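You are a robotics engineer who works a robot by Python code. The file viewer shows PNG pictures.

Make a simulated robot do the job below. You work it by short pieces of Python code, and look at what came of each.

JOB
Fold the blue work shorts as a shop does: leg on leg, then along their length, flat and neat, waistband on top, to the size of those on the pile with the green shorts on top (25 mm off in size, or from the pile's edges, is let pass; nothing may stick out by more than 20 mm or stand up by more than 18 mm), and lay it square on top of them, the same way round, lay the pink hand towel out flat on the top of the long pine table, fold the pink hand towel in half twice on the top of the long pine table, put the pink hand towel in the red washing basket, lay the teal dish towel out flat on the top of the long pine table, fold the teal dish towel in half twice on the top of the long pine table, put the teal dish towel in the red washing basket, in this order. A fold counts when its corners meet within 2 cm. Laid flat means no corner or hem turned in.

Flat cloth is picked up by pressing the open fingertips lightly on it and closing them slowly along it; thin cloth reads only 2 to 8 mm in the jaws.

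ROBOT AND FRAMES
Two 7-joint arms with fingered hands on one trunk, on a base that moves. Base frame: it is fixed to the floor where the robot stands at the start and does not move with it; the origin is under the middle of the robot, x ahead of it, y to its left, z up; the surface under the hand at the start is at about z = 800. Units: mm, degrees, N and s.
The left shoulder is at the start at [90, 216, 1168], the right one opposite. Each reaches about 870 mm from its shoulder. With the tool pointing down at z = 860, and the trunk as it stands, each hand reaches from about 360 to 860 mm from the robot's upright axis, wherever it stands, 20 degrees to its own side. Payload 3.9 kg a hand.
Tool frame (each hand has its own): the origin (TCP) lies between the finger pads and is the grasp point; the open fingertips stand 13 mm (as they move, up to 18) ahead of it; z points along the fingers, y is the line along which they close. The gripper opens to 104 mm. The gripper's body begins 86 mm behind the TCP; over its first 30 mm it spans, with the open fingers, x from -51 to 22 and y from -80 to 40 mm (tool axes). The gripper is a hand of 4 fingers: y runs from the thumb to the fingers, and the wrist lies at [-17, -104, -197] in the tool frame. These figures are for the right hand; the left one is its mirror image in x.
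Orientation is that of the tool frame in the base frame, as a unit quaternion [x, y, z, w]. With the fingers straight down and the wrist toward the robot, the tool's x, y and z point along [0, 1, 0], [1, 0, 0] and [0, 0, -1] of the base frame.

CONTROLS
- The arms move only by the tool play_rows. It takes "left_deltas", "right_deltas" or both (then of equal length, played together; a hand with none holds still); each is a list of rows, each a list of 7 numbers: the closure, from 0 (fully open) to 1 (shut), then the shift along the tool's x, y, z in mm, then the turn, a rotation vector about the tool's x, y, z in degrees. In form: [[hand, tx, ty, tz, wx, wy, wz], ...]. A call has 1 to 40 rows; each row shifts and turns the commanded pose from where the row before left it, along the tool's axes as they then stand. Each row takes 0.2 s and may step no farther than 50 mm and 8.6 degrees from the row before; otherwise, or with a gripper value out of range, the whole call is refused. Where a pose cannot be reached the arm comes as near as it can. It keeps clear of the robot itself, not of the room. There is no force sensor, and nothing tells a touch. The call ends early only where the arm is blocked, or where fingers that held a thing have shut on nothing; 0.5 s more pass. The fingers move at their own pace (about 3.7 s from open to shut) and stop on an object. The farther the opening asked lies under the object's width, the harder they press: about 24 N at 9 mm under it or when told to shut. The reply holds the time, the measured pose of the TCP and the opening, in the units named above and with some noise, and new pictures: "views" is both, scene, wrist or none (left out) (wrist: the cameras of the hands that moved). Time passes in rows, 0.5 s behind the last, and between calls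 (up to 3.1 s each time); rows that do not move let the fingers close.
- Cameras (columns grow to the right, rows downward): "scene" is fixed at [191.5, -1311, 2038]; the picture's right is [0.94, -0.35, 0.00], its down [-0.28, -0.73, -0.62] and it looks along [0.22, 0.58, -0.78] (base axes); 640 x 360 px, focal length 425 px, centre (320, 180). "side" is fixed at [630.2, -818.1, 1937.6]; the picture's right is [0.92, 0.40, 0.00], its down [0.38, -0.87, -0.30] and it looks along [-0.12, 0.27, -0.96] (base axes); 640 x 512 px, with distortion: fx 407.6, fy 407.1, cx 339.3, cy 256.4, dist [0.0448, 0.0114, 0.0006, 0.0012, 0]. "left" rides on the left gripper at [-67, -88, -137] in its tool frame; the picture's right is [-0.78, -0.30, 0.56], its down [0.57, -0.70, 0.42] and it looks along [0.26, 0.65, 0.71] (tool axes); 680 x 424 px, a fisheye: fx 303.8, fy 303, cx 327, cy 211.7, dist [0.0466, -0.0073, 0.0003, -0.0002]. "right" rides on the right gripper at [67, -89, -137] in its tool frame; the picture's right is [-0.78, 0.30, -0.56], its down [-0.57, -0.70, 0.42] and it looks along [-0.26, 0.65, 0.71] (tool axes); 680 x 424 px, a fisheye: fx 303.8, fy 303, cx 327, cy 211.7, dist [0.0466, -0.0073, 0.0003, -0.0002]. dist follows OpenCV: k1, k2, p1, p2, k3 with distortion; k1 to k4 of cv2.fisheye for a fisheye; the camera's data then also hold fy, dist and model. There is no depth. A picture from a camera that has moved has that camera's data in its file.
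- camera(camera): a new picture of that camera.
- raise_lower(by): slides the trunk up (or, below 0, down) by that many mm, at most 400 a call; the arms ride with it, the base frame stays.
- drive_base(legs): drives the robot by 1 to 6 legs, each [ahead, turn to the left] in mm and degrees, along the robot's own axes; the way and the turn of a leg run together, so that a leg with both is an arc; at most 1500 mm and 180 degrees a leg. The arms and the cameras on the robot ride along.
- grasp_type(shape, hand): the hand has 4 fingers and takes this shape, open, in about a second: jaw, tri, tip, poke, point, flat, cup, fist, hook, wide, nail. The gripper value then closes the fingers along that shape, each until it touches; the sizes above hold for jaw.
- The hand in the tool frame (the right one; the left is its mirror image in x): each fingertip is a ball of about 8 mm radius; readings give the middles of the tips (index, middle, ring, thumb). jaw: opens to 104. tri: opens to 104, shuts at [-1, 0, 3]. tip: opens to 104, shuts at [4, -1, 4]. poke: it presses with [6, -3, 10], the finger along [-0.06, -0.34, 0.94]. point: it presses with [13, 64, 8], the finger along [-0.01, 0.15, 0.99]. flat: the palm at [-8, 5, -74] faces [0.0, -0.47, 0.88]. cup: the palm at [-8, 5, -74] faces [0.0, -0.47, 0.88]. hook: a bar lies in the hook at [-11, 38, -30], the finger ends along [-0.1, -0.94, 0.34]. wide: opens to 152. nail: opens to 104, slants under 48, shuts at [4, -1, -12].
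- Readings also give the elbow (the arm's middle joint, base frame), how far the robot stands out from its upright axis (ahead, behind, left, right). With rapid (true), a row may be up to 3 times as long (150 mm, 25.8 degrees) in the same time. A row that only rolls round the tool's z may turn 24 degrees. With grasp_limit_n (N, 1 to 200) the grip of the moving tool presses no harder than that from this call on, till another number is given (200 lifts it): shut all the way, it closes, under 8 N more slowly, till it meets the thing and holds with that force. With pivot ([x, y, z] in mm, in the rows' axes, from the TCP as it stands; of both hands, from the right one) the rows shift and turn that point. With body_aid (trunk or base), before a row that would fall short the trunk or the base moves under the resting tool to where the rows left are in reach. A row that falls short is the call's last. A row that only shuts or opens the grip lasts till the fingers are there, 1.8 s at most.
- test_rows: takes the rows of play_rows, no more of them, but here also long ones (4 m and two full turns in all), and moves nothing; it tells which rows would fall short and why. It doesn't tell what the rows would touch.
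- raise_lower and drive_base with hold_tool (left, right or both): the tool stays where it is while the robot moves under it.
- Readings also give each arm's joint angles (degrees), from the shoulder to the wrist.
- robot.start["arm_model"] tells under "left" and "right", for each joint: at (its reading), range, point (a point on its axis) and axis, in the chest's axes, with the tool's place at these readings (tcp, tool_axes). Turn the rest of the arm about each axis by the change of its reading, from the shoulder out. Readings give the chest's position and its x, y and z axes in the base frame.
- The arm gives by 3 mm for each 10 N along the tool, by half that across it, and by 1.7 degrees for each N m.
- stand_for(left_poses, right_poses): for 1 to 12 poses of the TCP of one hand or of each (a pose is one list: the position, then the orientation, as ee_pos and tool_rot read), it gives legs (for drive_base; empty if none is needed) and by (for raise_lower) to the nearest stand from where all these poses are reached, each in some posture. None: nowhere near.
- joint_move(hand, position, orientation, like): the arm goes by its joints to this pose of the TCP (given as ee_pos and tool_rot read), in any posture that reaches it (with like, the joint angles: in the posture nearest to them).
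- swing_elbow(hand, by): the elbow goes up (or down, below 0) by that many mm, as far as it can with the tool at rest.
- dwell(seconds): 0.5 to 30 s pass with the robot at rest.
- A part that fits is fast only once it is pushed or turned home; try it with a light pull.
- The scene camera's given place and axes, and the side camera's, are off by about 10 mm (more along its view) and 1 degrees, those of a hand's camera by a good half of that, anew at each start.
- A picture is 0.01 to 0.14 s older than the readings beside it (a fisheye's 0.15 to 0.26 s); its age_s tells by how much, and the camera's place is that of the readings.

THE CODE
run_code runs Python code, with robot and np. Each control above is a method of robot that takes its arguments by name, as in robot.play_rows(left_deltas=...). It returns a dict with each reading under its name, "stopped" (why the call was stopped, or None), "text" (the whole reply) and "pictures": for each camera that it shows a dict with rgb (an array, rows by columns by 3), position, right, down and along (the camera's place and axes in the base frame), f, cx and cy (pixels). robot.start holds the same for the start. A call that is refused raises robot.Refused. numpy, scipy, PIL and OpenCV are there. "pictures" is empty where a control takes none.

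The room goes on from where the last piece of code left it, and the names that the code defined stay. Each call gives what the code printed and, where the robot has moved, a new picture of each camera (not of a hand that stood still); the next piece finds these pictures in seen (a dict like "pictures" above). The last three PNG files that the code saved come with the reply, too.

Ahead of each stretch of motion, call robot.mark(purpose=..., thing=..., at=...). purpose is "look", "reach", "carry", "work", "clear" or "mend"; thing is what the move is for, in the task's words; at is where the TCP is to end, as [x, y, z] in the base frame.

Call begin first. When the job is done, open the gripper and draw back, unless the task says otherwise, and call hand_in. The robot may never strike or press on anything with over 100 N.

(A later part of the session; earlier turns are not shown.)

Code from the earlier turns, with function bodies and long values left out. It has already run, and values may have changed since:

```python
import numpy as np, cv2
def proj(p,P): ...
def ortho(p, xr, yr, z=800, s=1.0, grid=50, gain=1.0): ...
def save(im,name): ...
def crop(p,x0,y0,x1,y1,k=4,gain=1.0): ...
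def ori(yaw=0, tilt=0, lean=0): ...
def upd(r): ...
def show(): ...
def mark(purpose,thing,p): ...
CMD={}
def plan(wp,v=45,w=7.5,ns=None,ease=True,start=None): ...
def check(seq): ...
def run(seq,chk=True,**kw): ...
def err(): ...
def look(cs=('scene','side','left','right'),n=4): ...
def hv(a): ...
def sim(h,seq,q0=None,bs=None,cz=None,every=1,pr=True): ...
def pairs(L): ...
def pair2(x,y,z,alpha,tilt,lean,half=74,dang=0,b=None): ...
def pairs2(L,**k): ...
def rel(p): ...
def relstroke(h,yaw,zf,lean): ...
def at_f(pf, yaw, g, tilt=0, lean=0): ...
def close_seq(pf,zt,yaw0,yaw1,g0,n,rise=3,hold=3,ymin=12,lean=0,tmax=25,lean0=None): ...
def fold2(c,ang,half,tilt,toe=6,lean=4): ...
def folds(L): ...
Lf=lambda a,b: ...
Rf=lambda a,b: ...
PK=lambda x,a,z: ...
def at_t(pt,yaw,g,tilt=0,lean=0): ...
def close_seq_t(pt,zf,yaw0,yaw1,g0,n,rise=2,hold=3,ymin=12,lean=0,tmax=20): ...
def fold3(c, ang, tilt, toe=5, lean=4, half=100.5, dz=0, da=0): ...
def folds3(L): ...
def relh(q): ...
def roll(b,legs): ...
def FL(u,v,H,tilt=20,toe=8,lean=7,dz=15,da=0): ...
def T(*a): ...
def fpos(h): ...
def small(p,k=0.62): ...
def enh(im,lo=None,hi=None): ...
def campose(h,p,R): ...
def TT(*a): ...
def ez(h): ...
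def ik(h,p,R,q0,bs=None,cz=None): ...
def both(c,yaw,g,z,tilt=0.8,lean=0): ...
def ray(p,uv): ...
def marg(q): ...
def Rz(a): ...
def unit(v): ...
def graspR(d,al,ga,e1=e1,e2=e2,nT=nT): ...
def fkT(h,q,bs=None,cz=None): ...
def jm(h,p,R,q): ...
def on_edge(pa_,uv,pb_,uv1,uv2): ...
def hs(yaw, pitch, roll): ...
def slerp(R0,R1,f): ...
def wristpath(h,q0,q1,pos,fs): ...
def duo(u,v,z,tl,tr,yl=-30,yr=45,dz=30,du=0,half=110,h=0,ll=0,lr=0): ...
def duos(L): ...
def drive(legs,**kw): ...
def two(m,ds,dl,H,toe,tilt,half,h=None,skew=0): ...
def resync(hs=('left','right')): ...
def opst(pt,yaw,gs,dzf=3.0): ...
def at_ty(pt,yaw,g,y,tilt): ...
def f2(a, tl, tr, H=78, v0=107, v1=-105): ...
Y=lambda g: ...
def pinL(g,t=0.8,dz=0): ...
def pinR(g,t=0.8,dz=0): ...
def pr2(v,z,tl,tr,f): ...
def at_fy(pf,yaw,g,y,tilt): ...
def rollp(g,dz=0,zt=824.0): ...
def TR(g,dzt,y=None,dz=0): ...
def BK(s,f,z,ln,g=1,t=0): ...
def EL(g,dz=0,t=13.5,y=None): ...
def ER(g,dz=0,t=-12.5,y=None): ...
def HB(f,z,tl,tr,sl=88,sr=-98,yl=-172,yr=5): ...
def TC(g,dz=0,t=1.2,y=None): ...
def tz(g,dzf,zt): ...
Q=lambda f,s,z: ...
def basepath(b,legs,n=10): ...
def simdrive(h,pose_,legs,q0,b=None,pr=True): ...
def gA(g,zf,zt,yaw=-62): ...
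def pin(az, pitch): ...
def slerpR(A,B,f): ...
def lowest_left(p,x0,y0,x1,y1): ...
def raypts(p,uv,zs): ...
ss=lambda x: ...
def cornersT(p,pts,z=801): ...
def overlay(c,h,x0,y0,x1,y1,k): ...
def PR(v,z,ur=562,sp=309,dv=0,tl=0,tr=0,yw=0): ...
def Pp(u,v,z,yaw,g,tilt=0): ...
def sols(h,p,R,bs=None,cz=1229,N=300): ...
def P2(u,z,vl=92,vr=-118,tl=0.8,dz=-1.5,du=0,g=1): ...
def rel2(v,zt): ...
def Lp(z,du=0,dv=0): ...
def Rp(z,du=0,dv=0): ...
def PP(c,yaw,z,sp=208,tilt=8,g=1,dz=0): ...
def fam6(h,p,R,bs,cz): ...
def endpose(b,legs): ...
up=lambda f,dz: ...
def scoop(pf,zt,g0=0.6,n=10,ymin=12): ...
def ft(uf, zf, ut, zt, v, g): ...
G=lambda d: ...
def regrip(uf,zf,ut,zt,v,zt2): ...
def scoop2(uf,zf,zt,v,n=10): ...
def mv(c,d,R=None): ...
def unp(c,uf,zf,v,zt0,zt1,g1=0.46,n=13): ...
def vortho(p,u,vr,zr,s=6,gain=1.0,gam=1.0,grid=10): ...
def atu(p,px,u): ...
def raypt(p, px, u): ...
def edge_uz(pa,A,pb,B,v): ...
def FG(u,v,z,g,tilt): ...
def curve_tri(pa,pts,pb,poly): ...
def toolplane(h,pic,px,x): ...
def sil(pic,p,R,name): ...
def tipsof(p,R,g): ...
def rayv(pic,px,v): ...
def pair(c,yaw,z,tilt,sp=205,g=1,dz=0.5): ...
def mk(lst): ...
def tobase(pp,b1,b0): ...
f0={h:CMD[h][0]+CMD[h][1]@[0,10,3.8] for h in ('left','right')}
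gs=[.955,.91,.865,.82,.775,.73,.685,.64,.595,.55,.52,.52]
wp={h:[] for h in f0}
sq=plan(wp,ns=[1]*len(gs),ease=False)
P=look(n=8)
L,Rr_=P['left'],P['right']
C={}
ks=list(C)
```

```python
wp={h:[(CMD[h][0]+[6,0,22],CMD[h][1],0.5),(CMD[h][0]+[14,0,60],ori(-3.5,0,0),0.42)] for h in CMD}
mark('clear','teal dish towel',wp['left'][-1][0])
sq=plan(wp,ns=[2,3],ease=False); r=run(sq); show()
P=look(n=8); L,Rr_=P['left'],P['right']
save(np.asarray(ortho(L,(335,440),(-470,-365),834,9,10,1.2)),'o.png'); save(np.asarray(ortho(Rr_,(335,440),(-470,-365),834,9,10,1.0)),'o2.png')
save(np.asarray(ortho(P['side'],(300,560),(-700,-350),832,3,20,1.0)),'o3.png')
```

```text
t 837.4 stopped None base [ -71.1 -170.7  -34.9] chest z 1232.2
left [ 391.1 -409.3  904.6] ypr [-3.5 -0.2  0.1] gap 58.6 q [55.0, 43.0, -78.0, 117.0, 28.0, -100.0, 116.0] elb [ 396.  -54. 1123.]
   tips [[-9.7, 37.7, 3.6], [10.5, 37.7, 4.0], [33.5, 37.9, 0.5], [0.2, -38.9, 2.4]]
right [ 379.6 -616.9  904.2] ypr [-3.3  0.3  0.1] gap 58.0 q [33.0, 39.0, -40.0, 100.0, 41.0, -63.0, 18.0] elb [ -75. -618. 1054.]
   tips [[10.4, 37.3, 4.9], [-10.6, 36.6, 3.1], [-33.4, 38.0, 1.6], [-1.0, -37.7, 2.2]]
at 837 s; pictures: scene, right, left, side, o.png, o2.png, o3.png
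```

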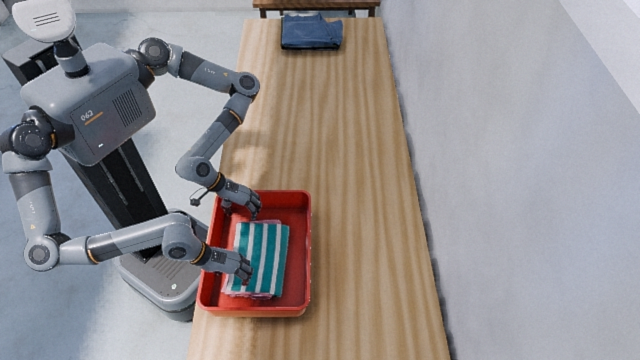

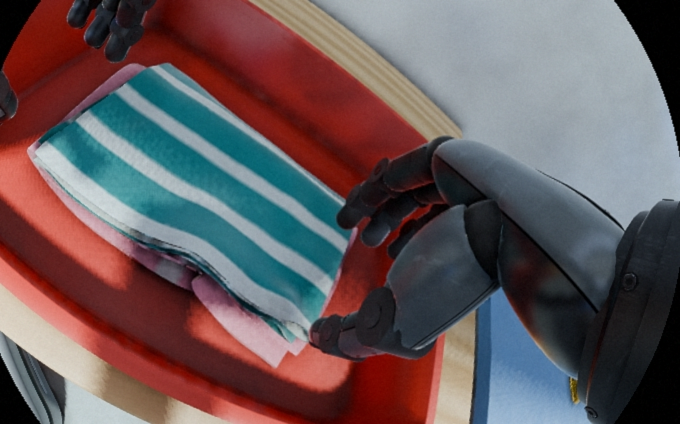

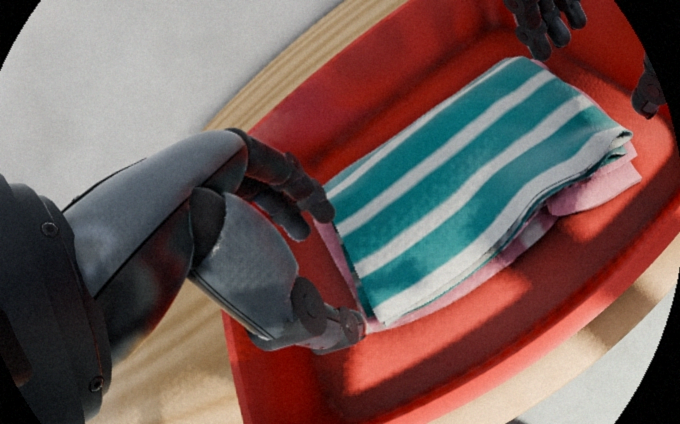

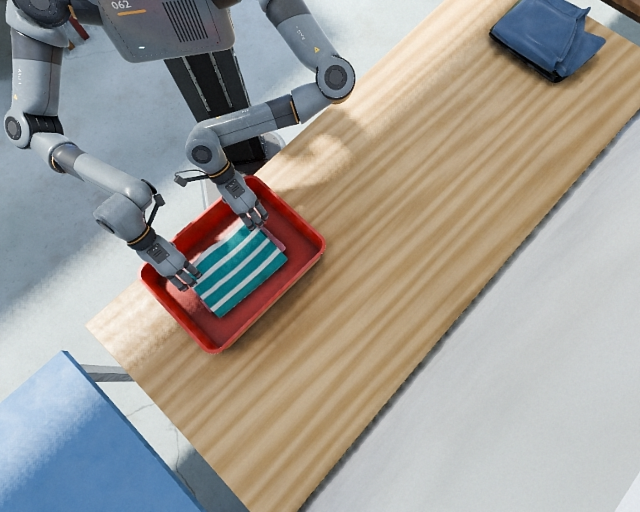

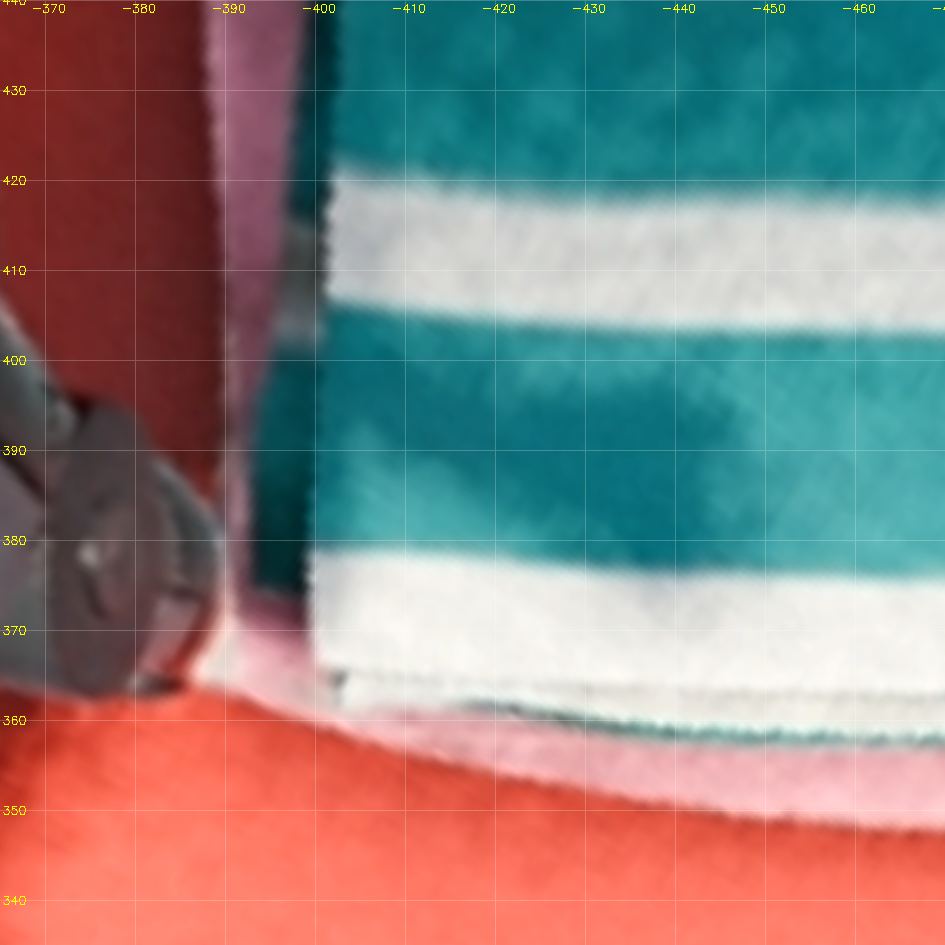

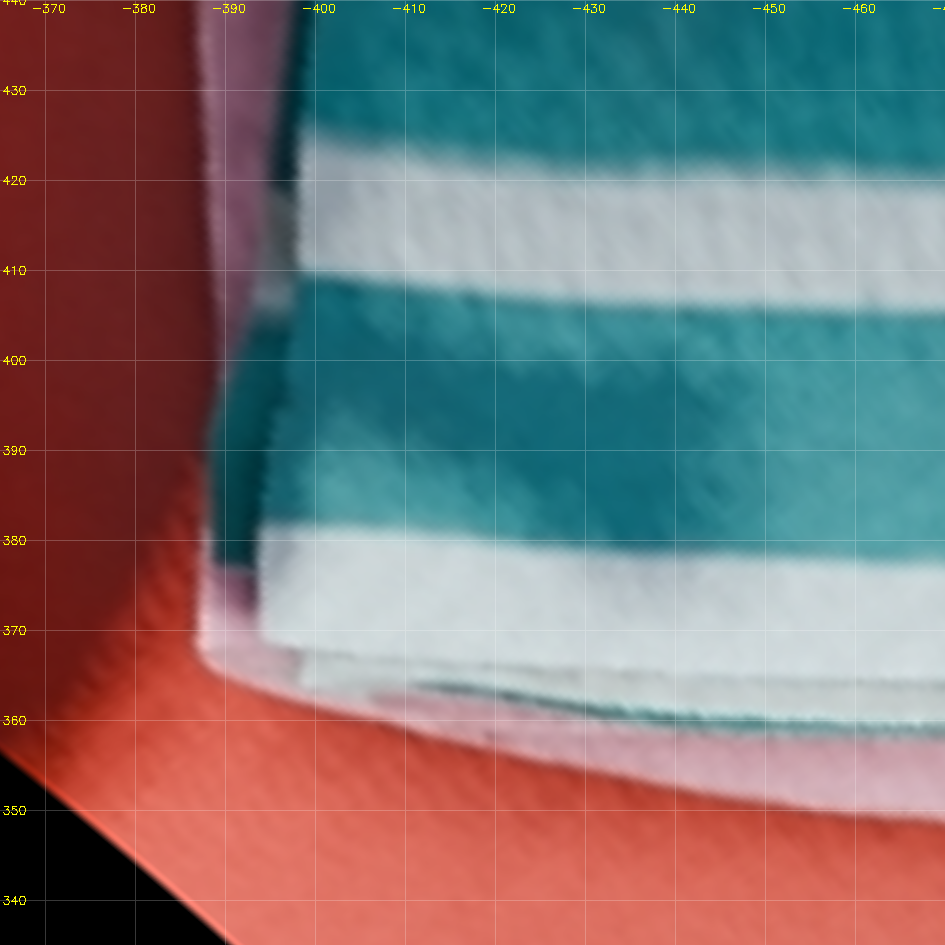

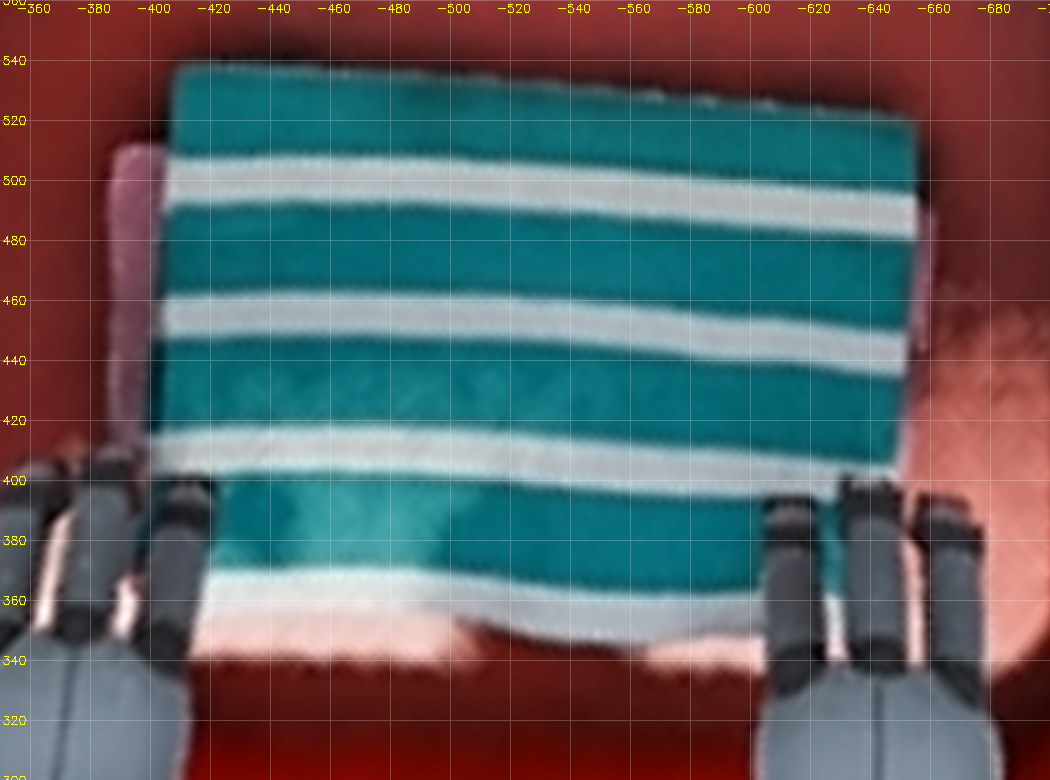

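```python
def px_(pic,u,v,z): return tuple(np.asarray(proj(pic,np.array([[u,v,z]],float)))[0])
C={}
for n,a,b in [('T',(366,-400),(369,-394)),('S',(361.5,-402.8),(363.5,-398.3)),('4',(375,-393),(377.5,-388.6))]:
    C[n]=TT((L,px_(L,*a,834)),(Rr_,px_(Rr_,*b,834))); print(n,C[n])
ks=list(C)
for i in range(3):
    for j in range(i+1,3): print(ks[i],ks[j],np.linalg.norm(C[ks[i]][0]-C[ks[j]][0]).round(1))
save(crop(L,355,295,425,345,15,1.0),'l.png'); save(crop(Rr_,20,130,75,190,17,1.1),'r.png')
save(crop(L,560,100,660,220,9,1.3),'l2.png')
```

```text
T (array([ 362.1, -404.8,  849.1]), array([1.3, 1.3]))
S (array([ 358.6, -406.3,  845.6]), array([0.9, 0.9]))
4 (array([ 371.8, -396.8,  845. ]), array([1.1, 1.1]))
T S 5.2
T 4 13.2
S 4 16.3
at 837 s; pictures: l.png, r.png, l2.png
```

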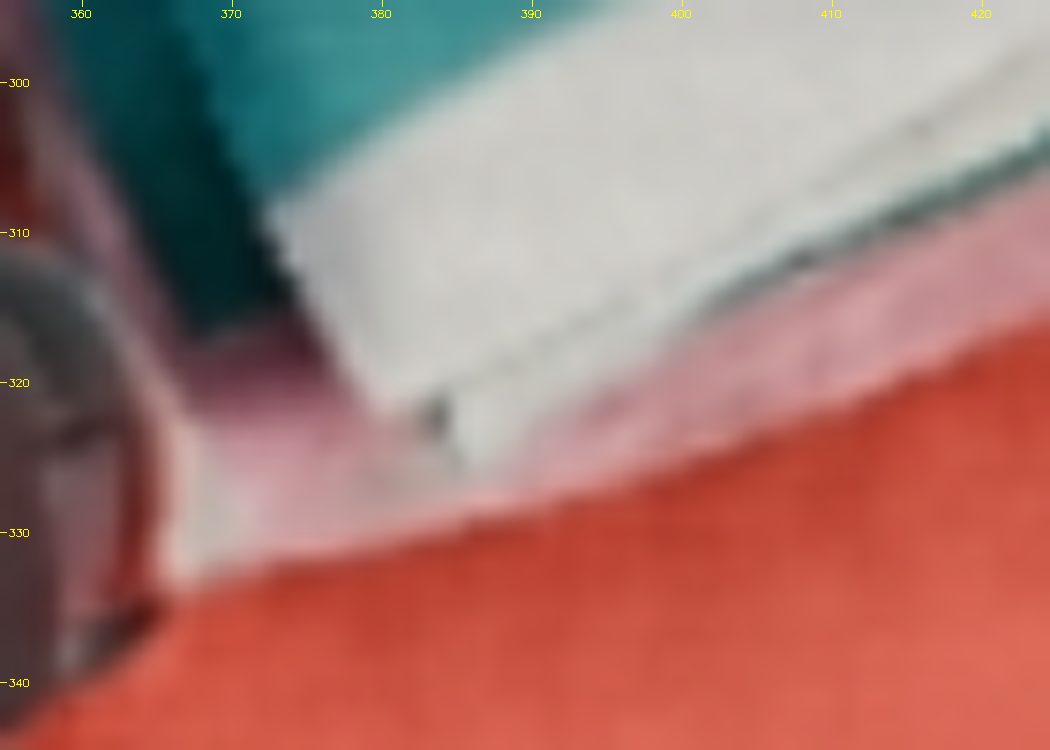

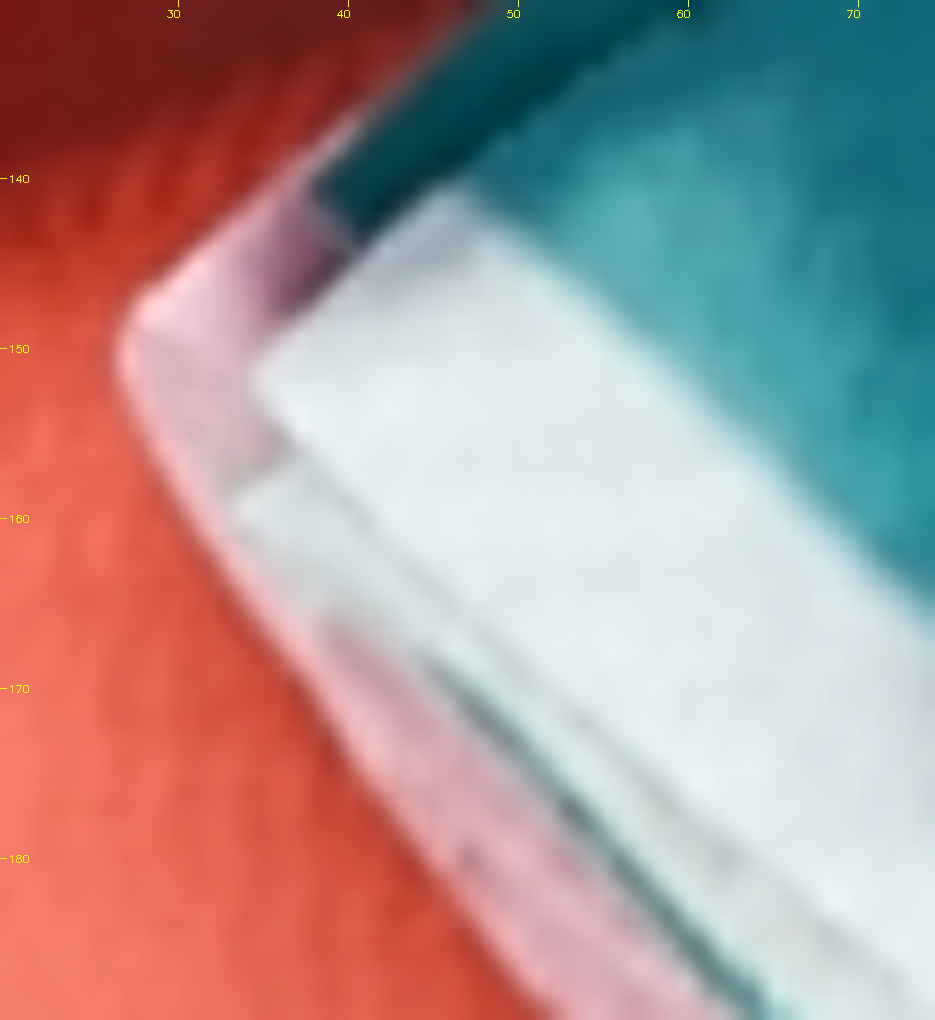

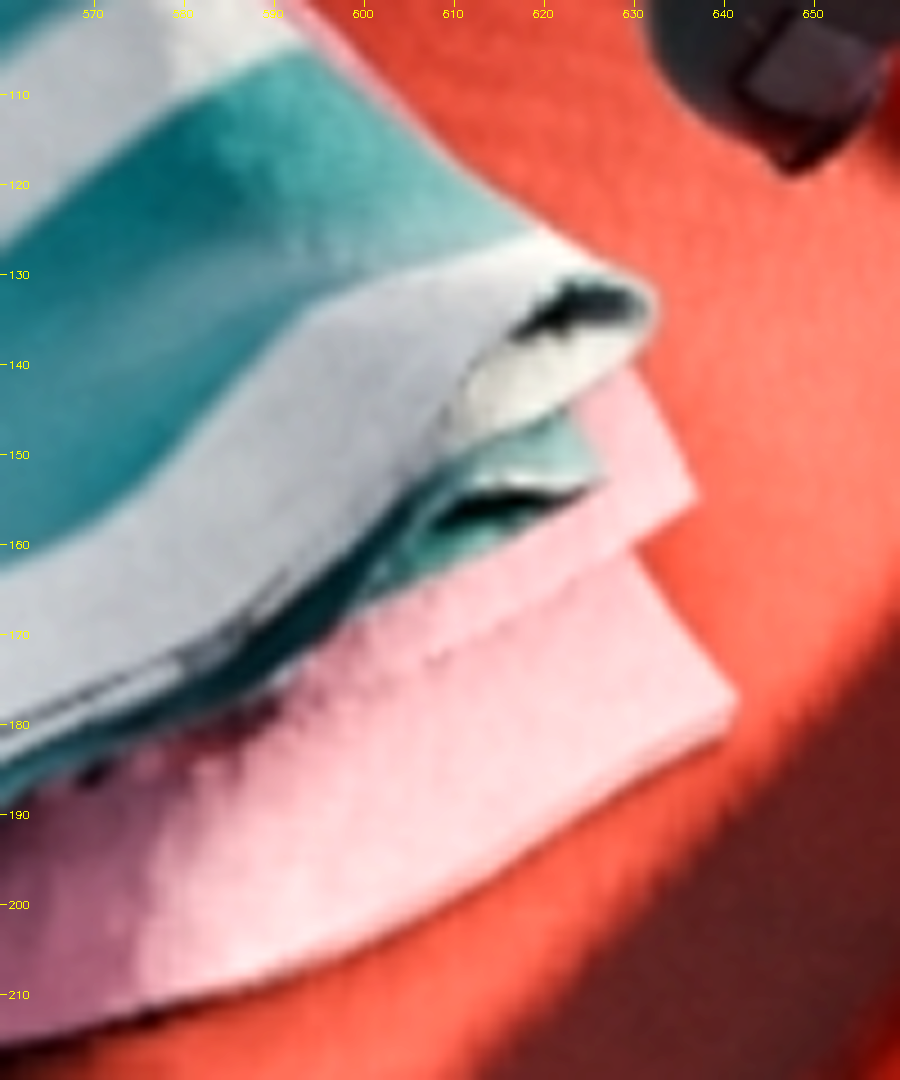

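```python
save(crop(Rr_,250,310,330,380,12,0.9),'r.png')
save(np.asarray(ortho(L,(315,385),(-665,-585),822,12,10,0.9)),'o.png'); save(np.asarray(ortho(Rr_,(315,385),(-665,-585),822,12,10,0.9)),'o2.png')
```

```text
at 837 s; pictures: r.png, o.png, o2.png
```

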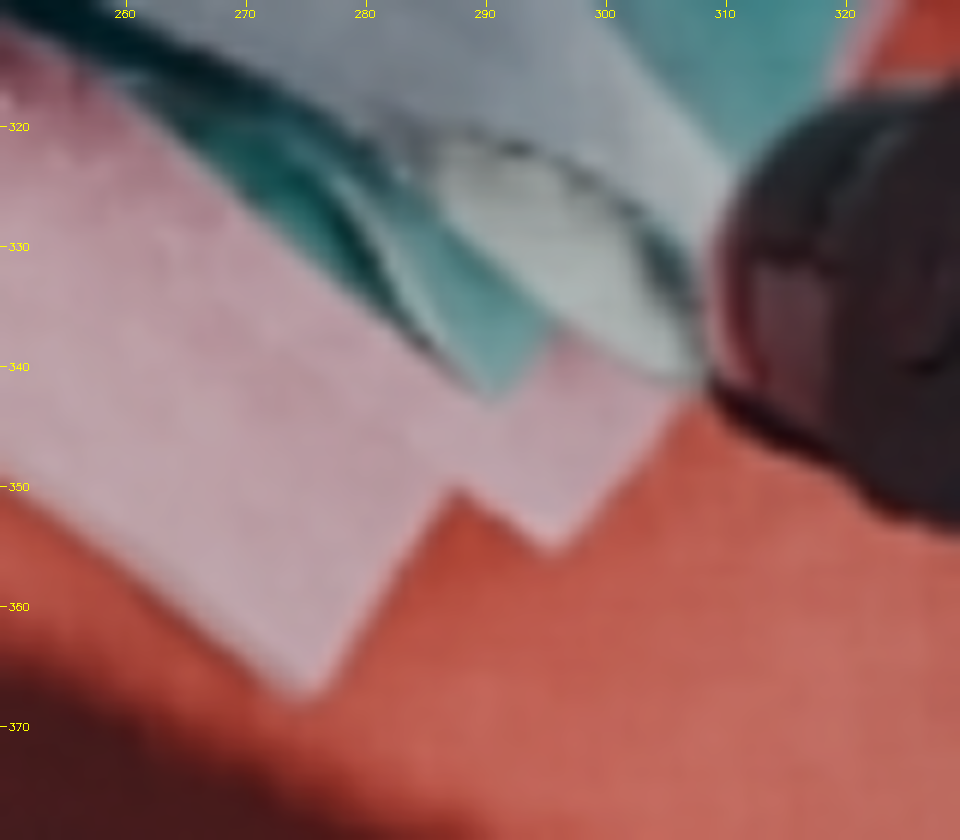

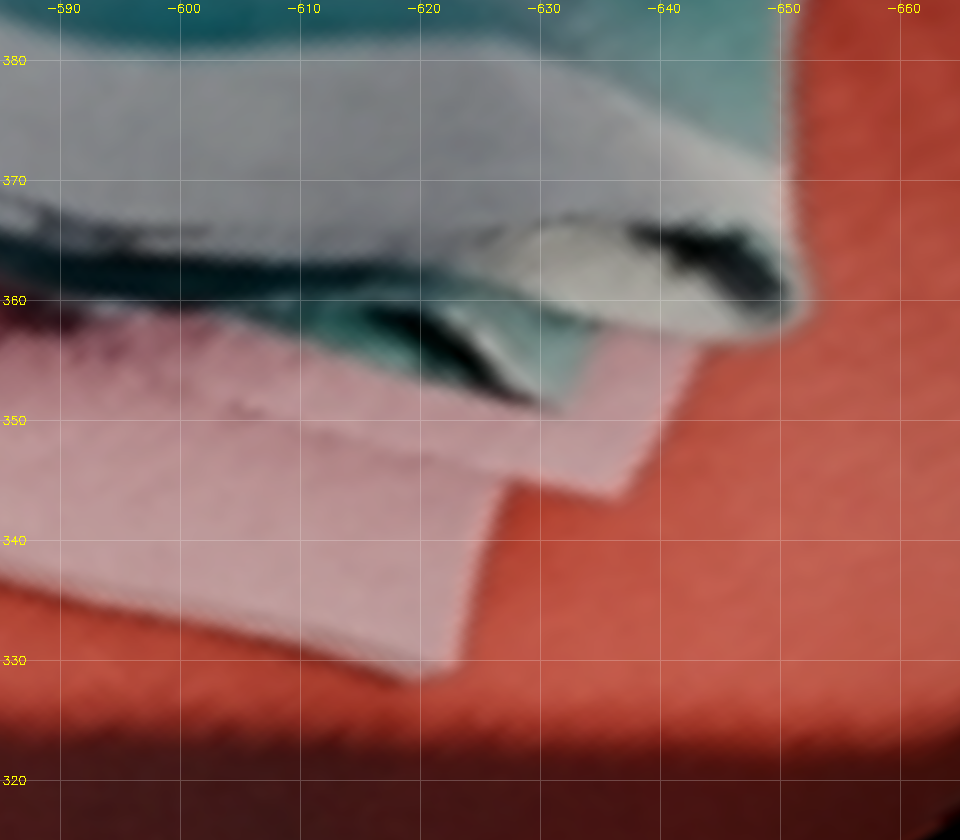

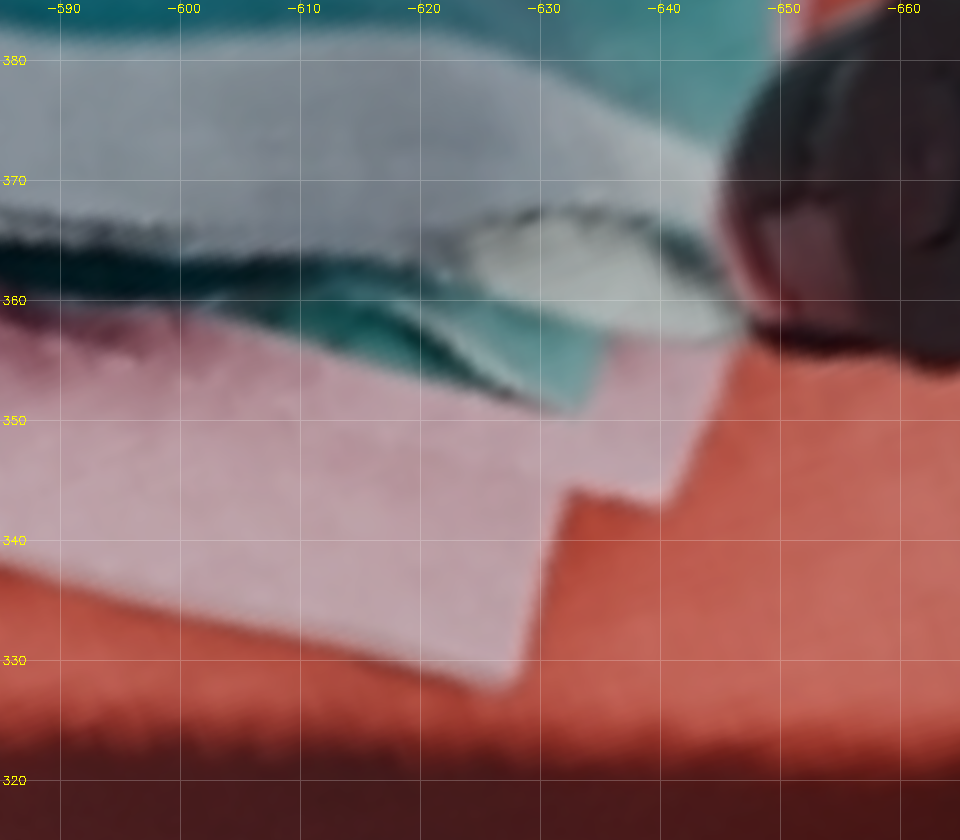

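```python
P=look(n=16); L,Rr_=P['left'],P['right']
save(crop(L,615,135,660,195,18,0.9),'l.png'); save(crop(Rr_,262,335,312,378,20,0.9),'r.png')
for n,a,b in [('upper',(637.6,155.0),(296.3,356.4)),('lowtop',(642.0,177.4),(277.1,367.5)),('lowbot',(640.8,182.0),(274.6,368.2))]:
    C[n]=TT((L,a),(Rr_,b)); print(n,C[n])
print(np.linalg.norm(C['upper'][0]-C['lowtop'][0]),np.linalg.norm(C['upper'][0]-C['lowbot'][0]))
print(L['position'],Rr_['position'])
```

```text
upper (array([ 346.2, -648.6,  806.6]), array([0.4, 0.4]))
lowtop (array([ 332.2, -637.8,  801.1]), array([0.2, 0.2]))
lowbot (array([ 332. , -639.5,  792.4]), array([0.1, 0.1]))
18.517289218457474 22.047448832007785
[ 292.9 -467.  1041.2] [ 293.4 -537.3 1038.4]
at 837 s; pictures: l.png, r.png
```

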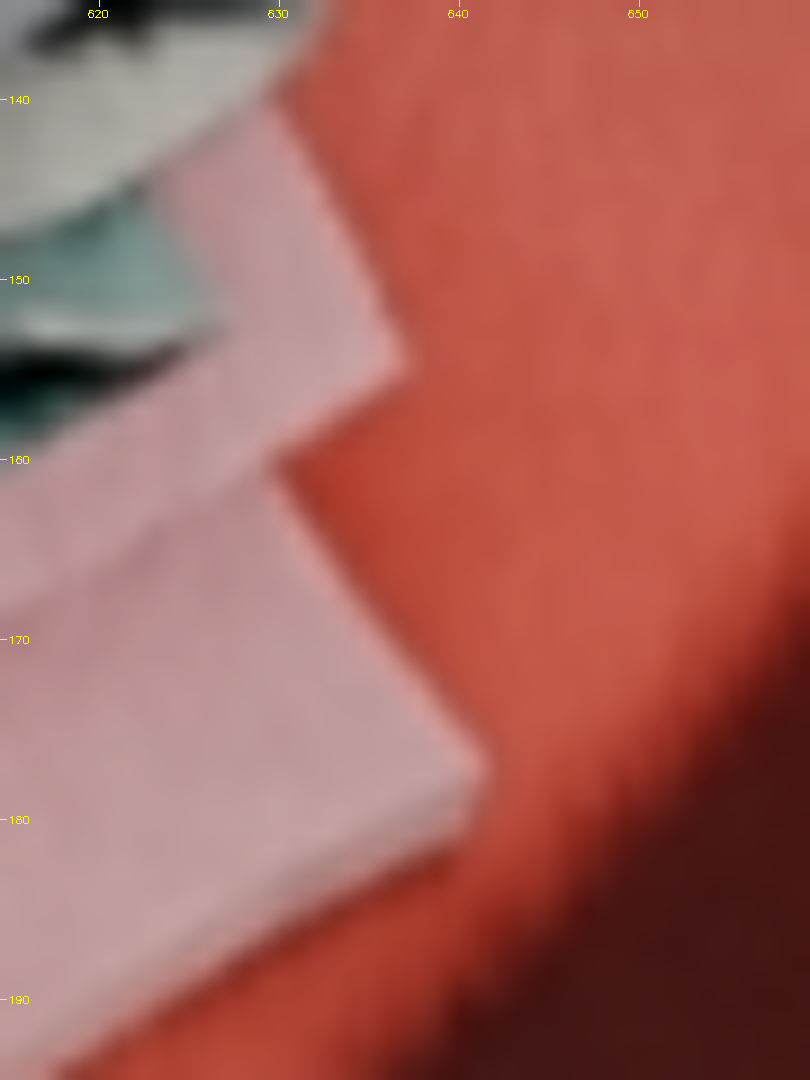

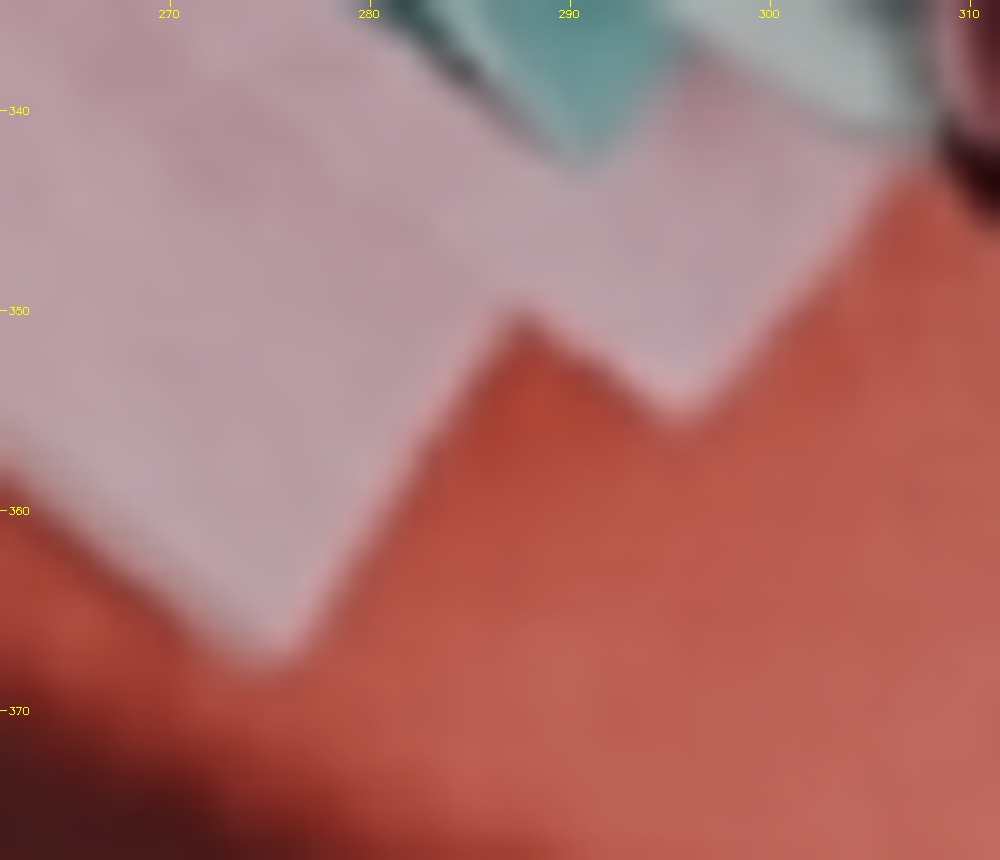

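```python
wp={'left':[Pp(385,-392,965,-9,0.24,0),Pp(335,-300,1040,-22,0,0)],'right':[Pp(368,-612,965,-9,0.24,0),Pp(270,-600,1040,-22,0,0)]}
sq=plan(wp,ns=[4,7],ease=False)
print(check(sq))
for h in sq: sim(h,sq[h],every=5)
```

```text
{'left hand would fall short': 'row 10, 11 (row 10: joint 4, 6 at its end (1 is at the shoulder); short by 21.0 mm and 2.0 degrees; the last pose is in reach with the trunk moved by -50.0 mm; with body_aid the robot looks for a place from which the rows are in reach)'}
0 [ 392. -408.  919.] e 0.0 [55, 45, -76, 119, 29, -100, 114] el [ 395.  -49. 1130.] wr [ 289. -382. 1116.] box 286.0
5 [ 377. -375.  990.] e 0.0 [56, 55, -70, 134, 35, -102, 108] el [ 405.   -9. 1164.] wr [ 278. -335. 1187.] box 251.0
10 [ 335. -300. 1040.] e 0.0 [0, -17, -34, 138, -42, -111, 16] el [  78. -124.  960.] wr [ 244. -245. 1236.] box 171.0
0 [ 379. -616.  919.] e 0.0 [34, 39, -39, 102, 41, -66, 20] el [ -73. -622. 1058.] wr [ 273. -624. 1116.] box 415.0
5 [ 353. -609.  990.] e 0.0 [35, 42, -35, 113, 39, -78, 31] el [ -82. -633. 1069.] wr [ 247. -602. 1187.] box 381.0
10 [ 270. -600. 1040.] e 0.0 [26, 49, -25, 132, 39, -90, 43] el [-137. -640. 1073.] wr [ 167. -576. 1237.] box 306.0
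at 837 s; pictures: scene, side
```

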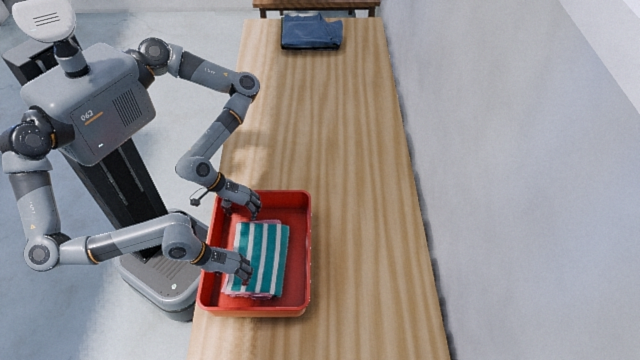

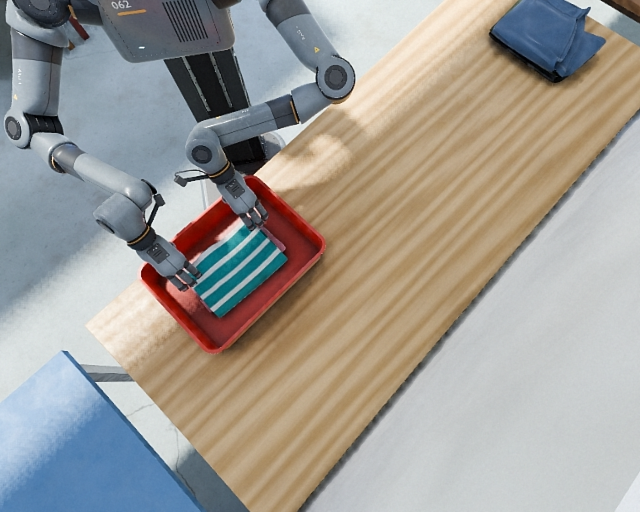

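```python
wp={'left':[Pp(415,-395,965,-7,0.24,0),Pp(505,-265,1020,-14,0,0)],'right':[Pp(368,-612,965,-9,0.24,0),Pp(275,-620,1030,-22,0,0)]}
sq=plan(wp,ns=[4,7],ease=False)
c=check(sq); print(c)
if c is None:
    mark('clear','teal dish towel',wp['left'][-1][0])
    r=run(sq); show()
    r=robot.dwell(seconds=1.0); upd(r)
    P=look(n=8)
    save(np.asarray(ortho(P['side'],(250,650),(-780,-260),830,2.0,20,1.0)),'o2.png')
    save(crop(P['side'],470,0,640,110,6,1.1),'s.png'); save(crop(P['scene'],260,0,370,70,9,1.1),'c.png')
```

```text
None
t 840.1 stopped None base [ -71.1 -170.7  -34.9] chest z 1232.3
left [ 505.  -264.4 1023. ] ypr [-13.9  -0.    0. ] gap 102.1 q [47.0, 86.0, -56.0, 136.0, 46.0, -78.0, 90.0] elb [ 370.  126. 1245.]
   tips [[-12.6, 58.7, 3.1], [10.8, 60.5, 5.0], [34.7, 60.6, -0.4], [0.3, -61.6, 0.7]]
right [ 274.5 -619.6 1031.4] ypr [-22.    0.1  -0.2] gap 93.1 q [25.0, 50.0, -24.0, 130.0, 40.0, -87.0, 40.0] elb [-141. -638. 1073.]
   tips [[12.1, 57.5, 2.6], [-10.5, 58.3, 4.0], [-35.7, 60.2, 1.0], [0.3, -60.1, 0.6]]
at 857 s; pictures: scene, right, left, side, o2.png, s.png, c.png
```

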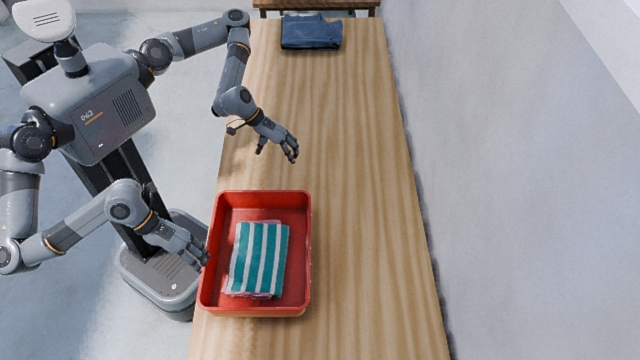

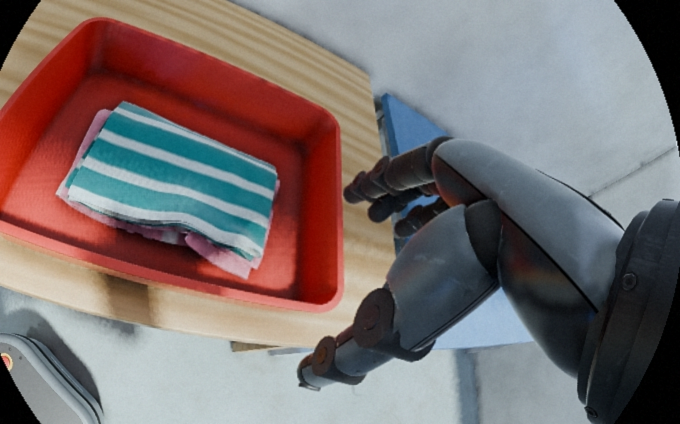

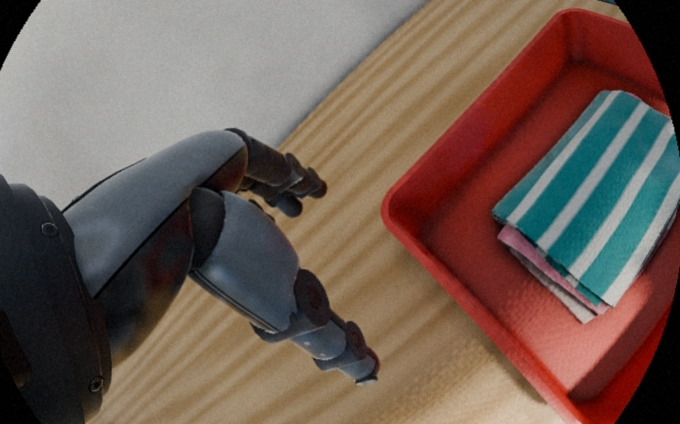

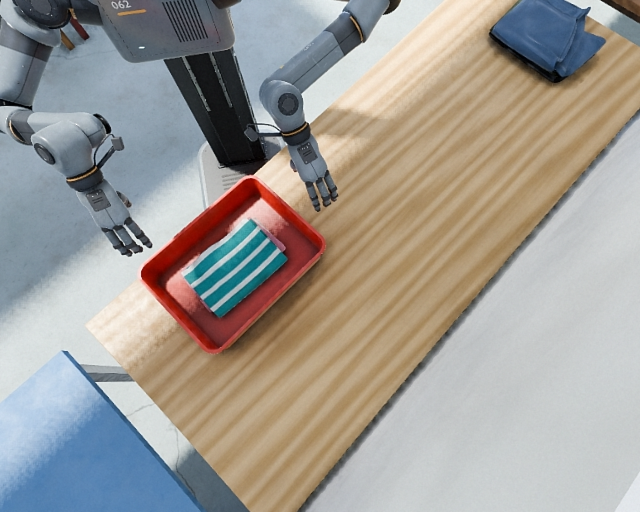

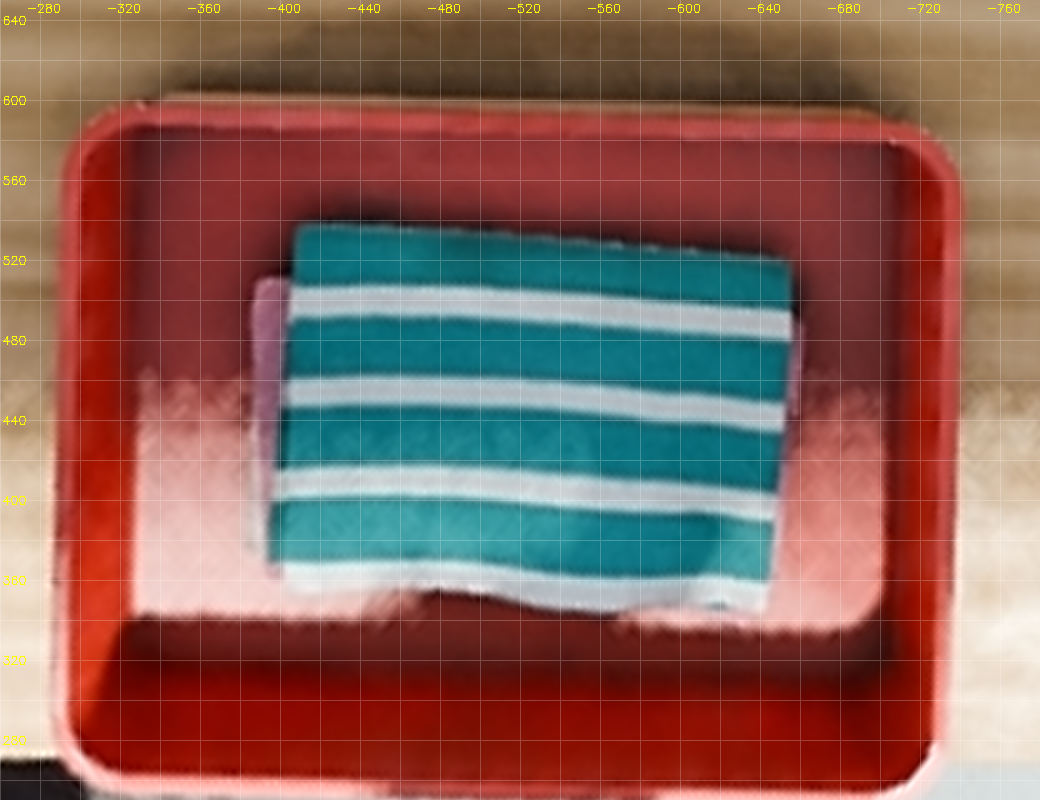

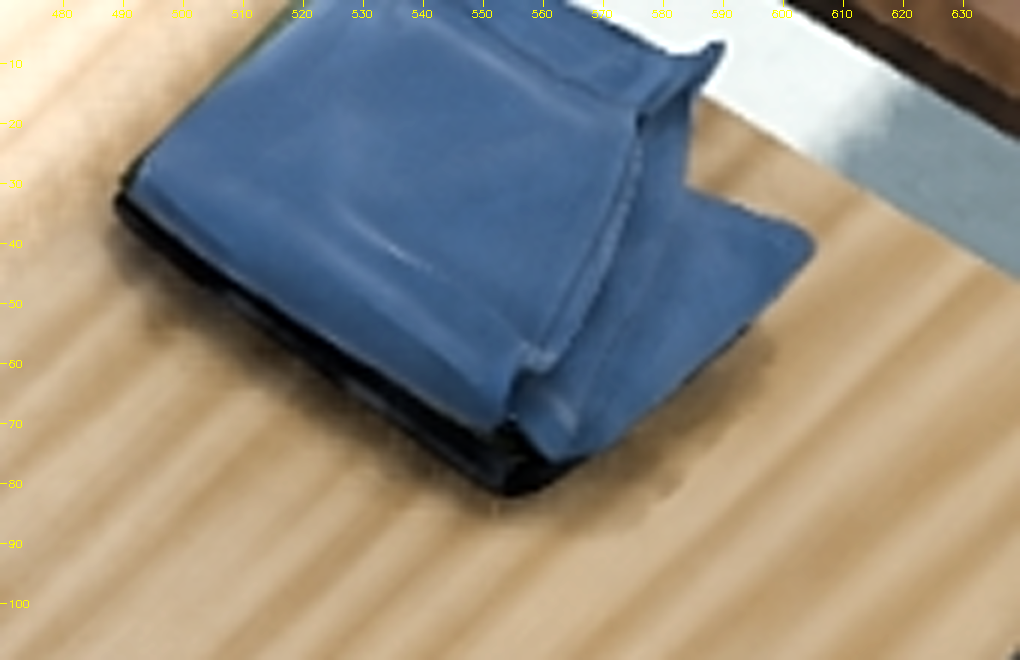

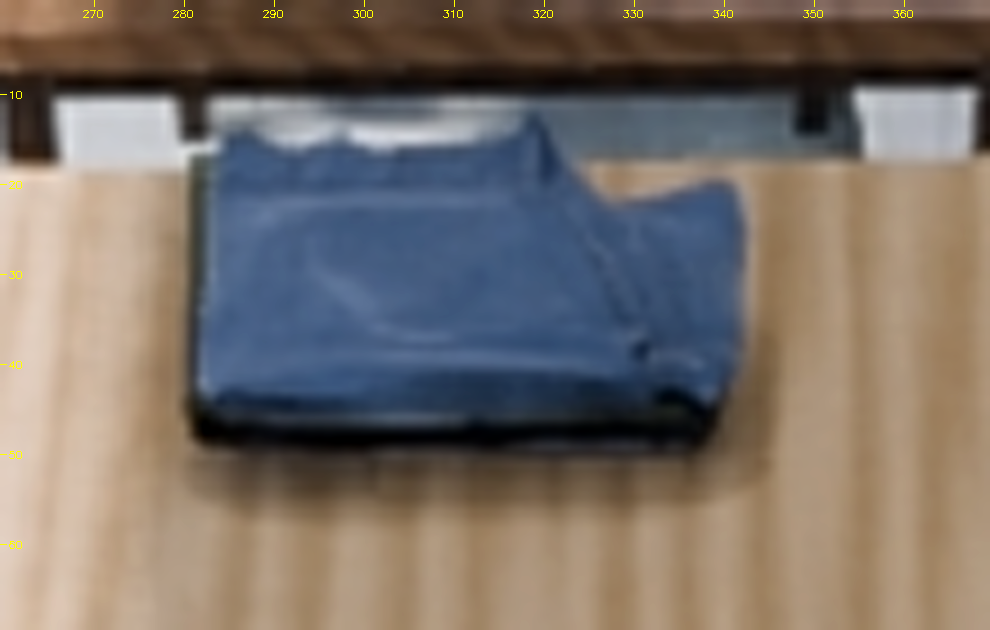

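```python
st=robot.start['pictures']; print(list(st))
a=np.asarray(st['side']['rgb']); b=np.asarray(P['side']['rgb'])
save(np.concatenate([a,b],1).astype(np.uint8),'cmp.png')
a=np.asarray(st['scene']['rgb']); b=np.asarray(P['scene']['rgb'])
save(np.concatenate([a,b],1).astype(np.uint8),'cmp2.png')
```

```text
['scene', 'right', 'left', 'side']
at 857 s; pictures: cmp.png, cmp2.png
```

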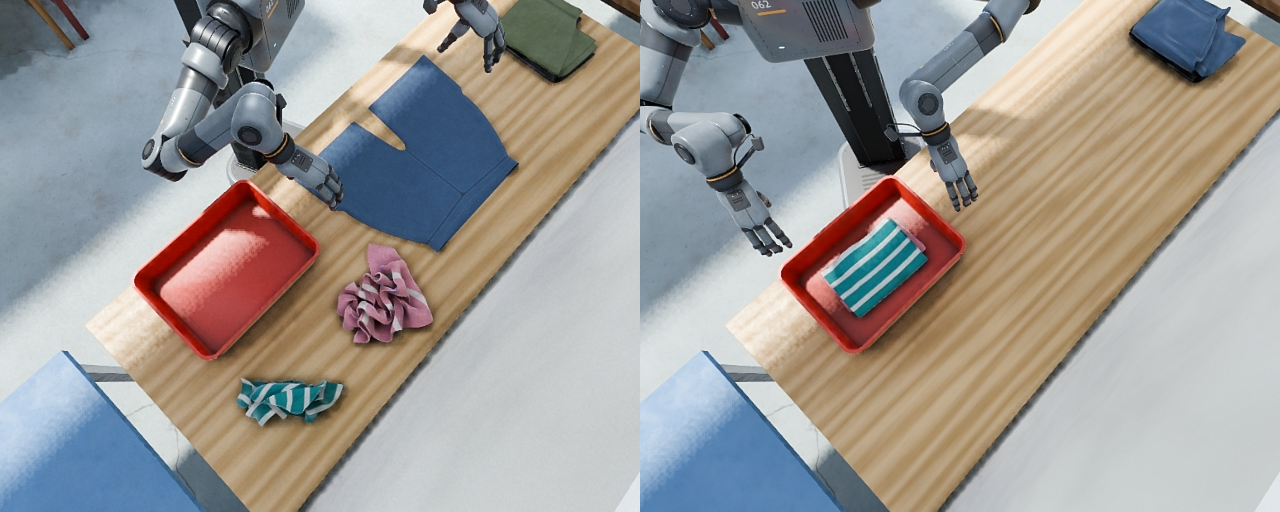

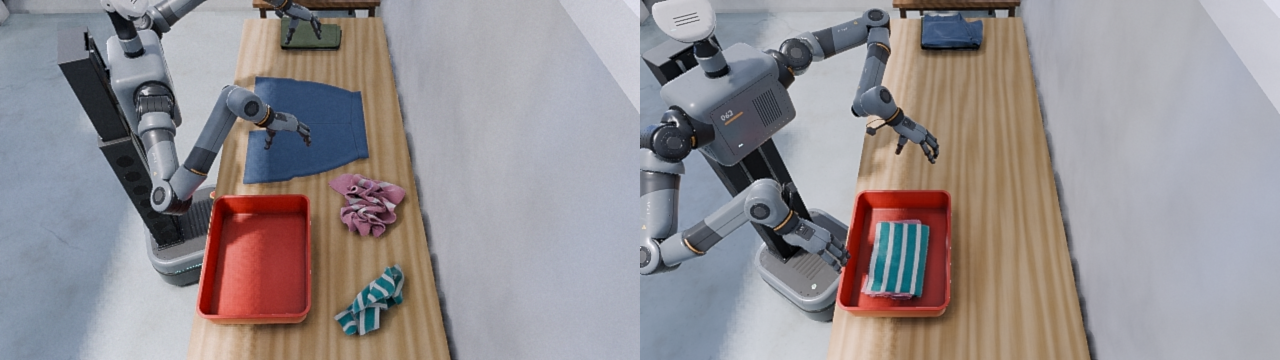

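Request:
hand_in()

```text
Handed in.
```

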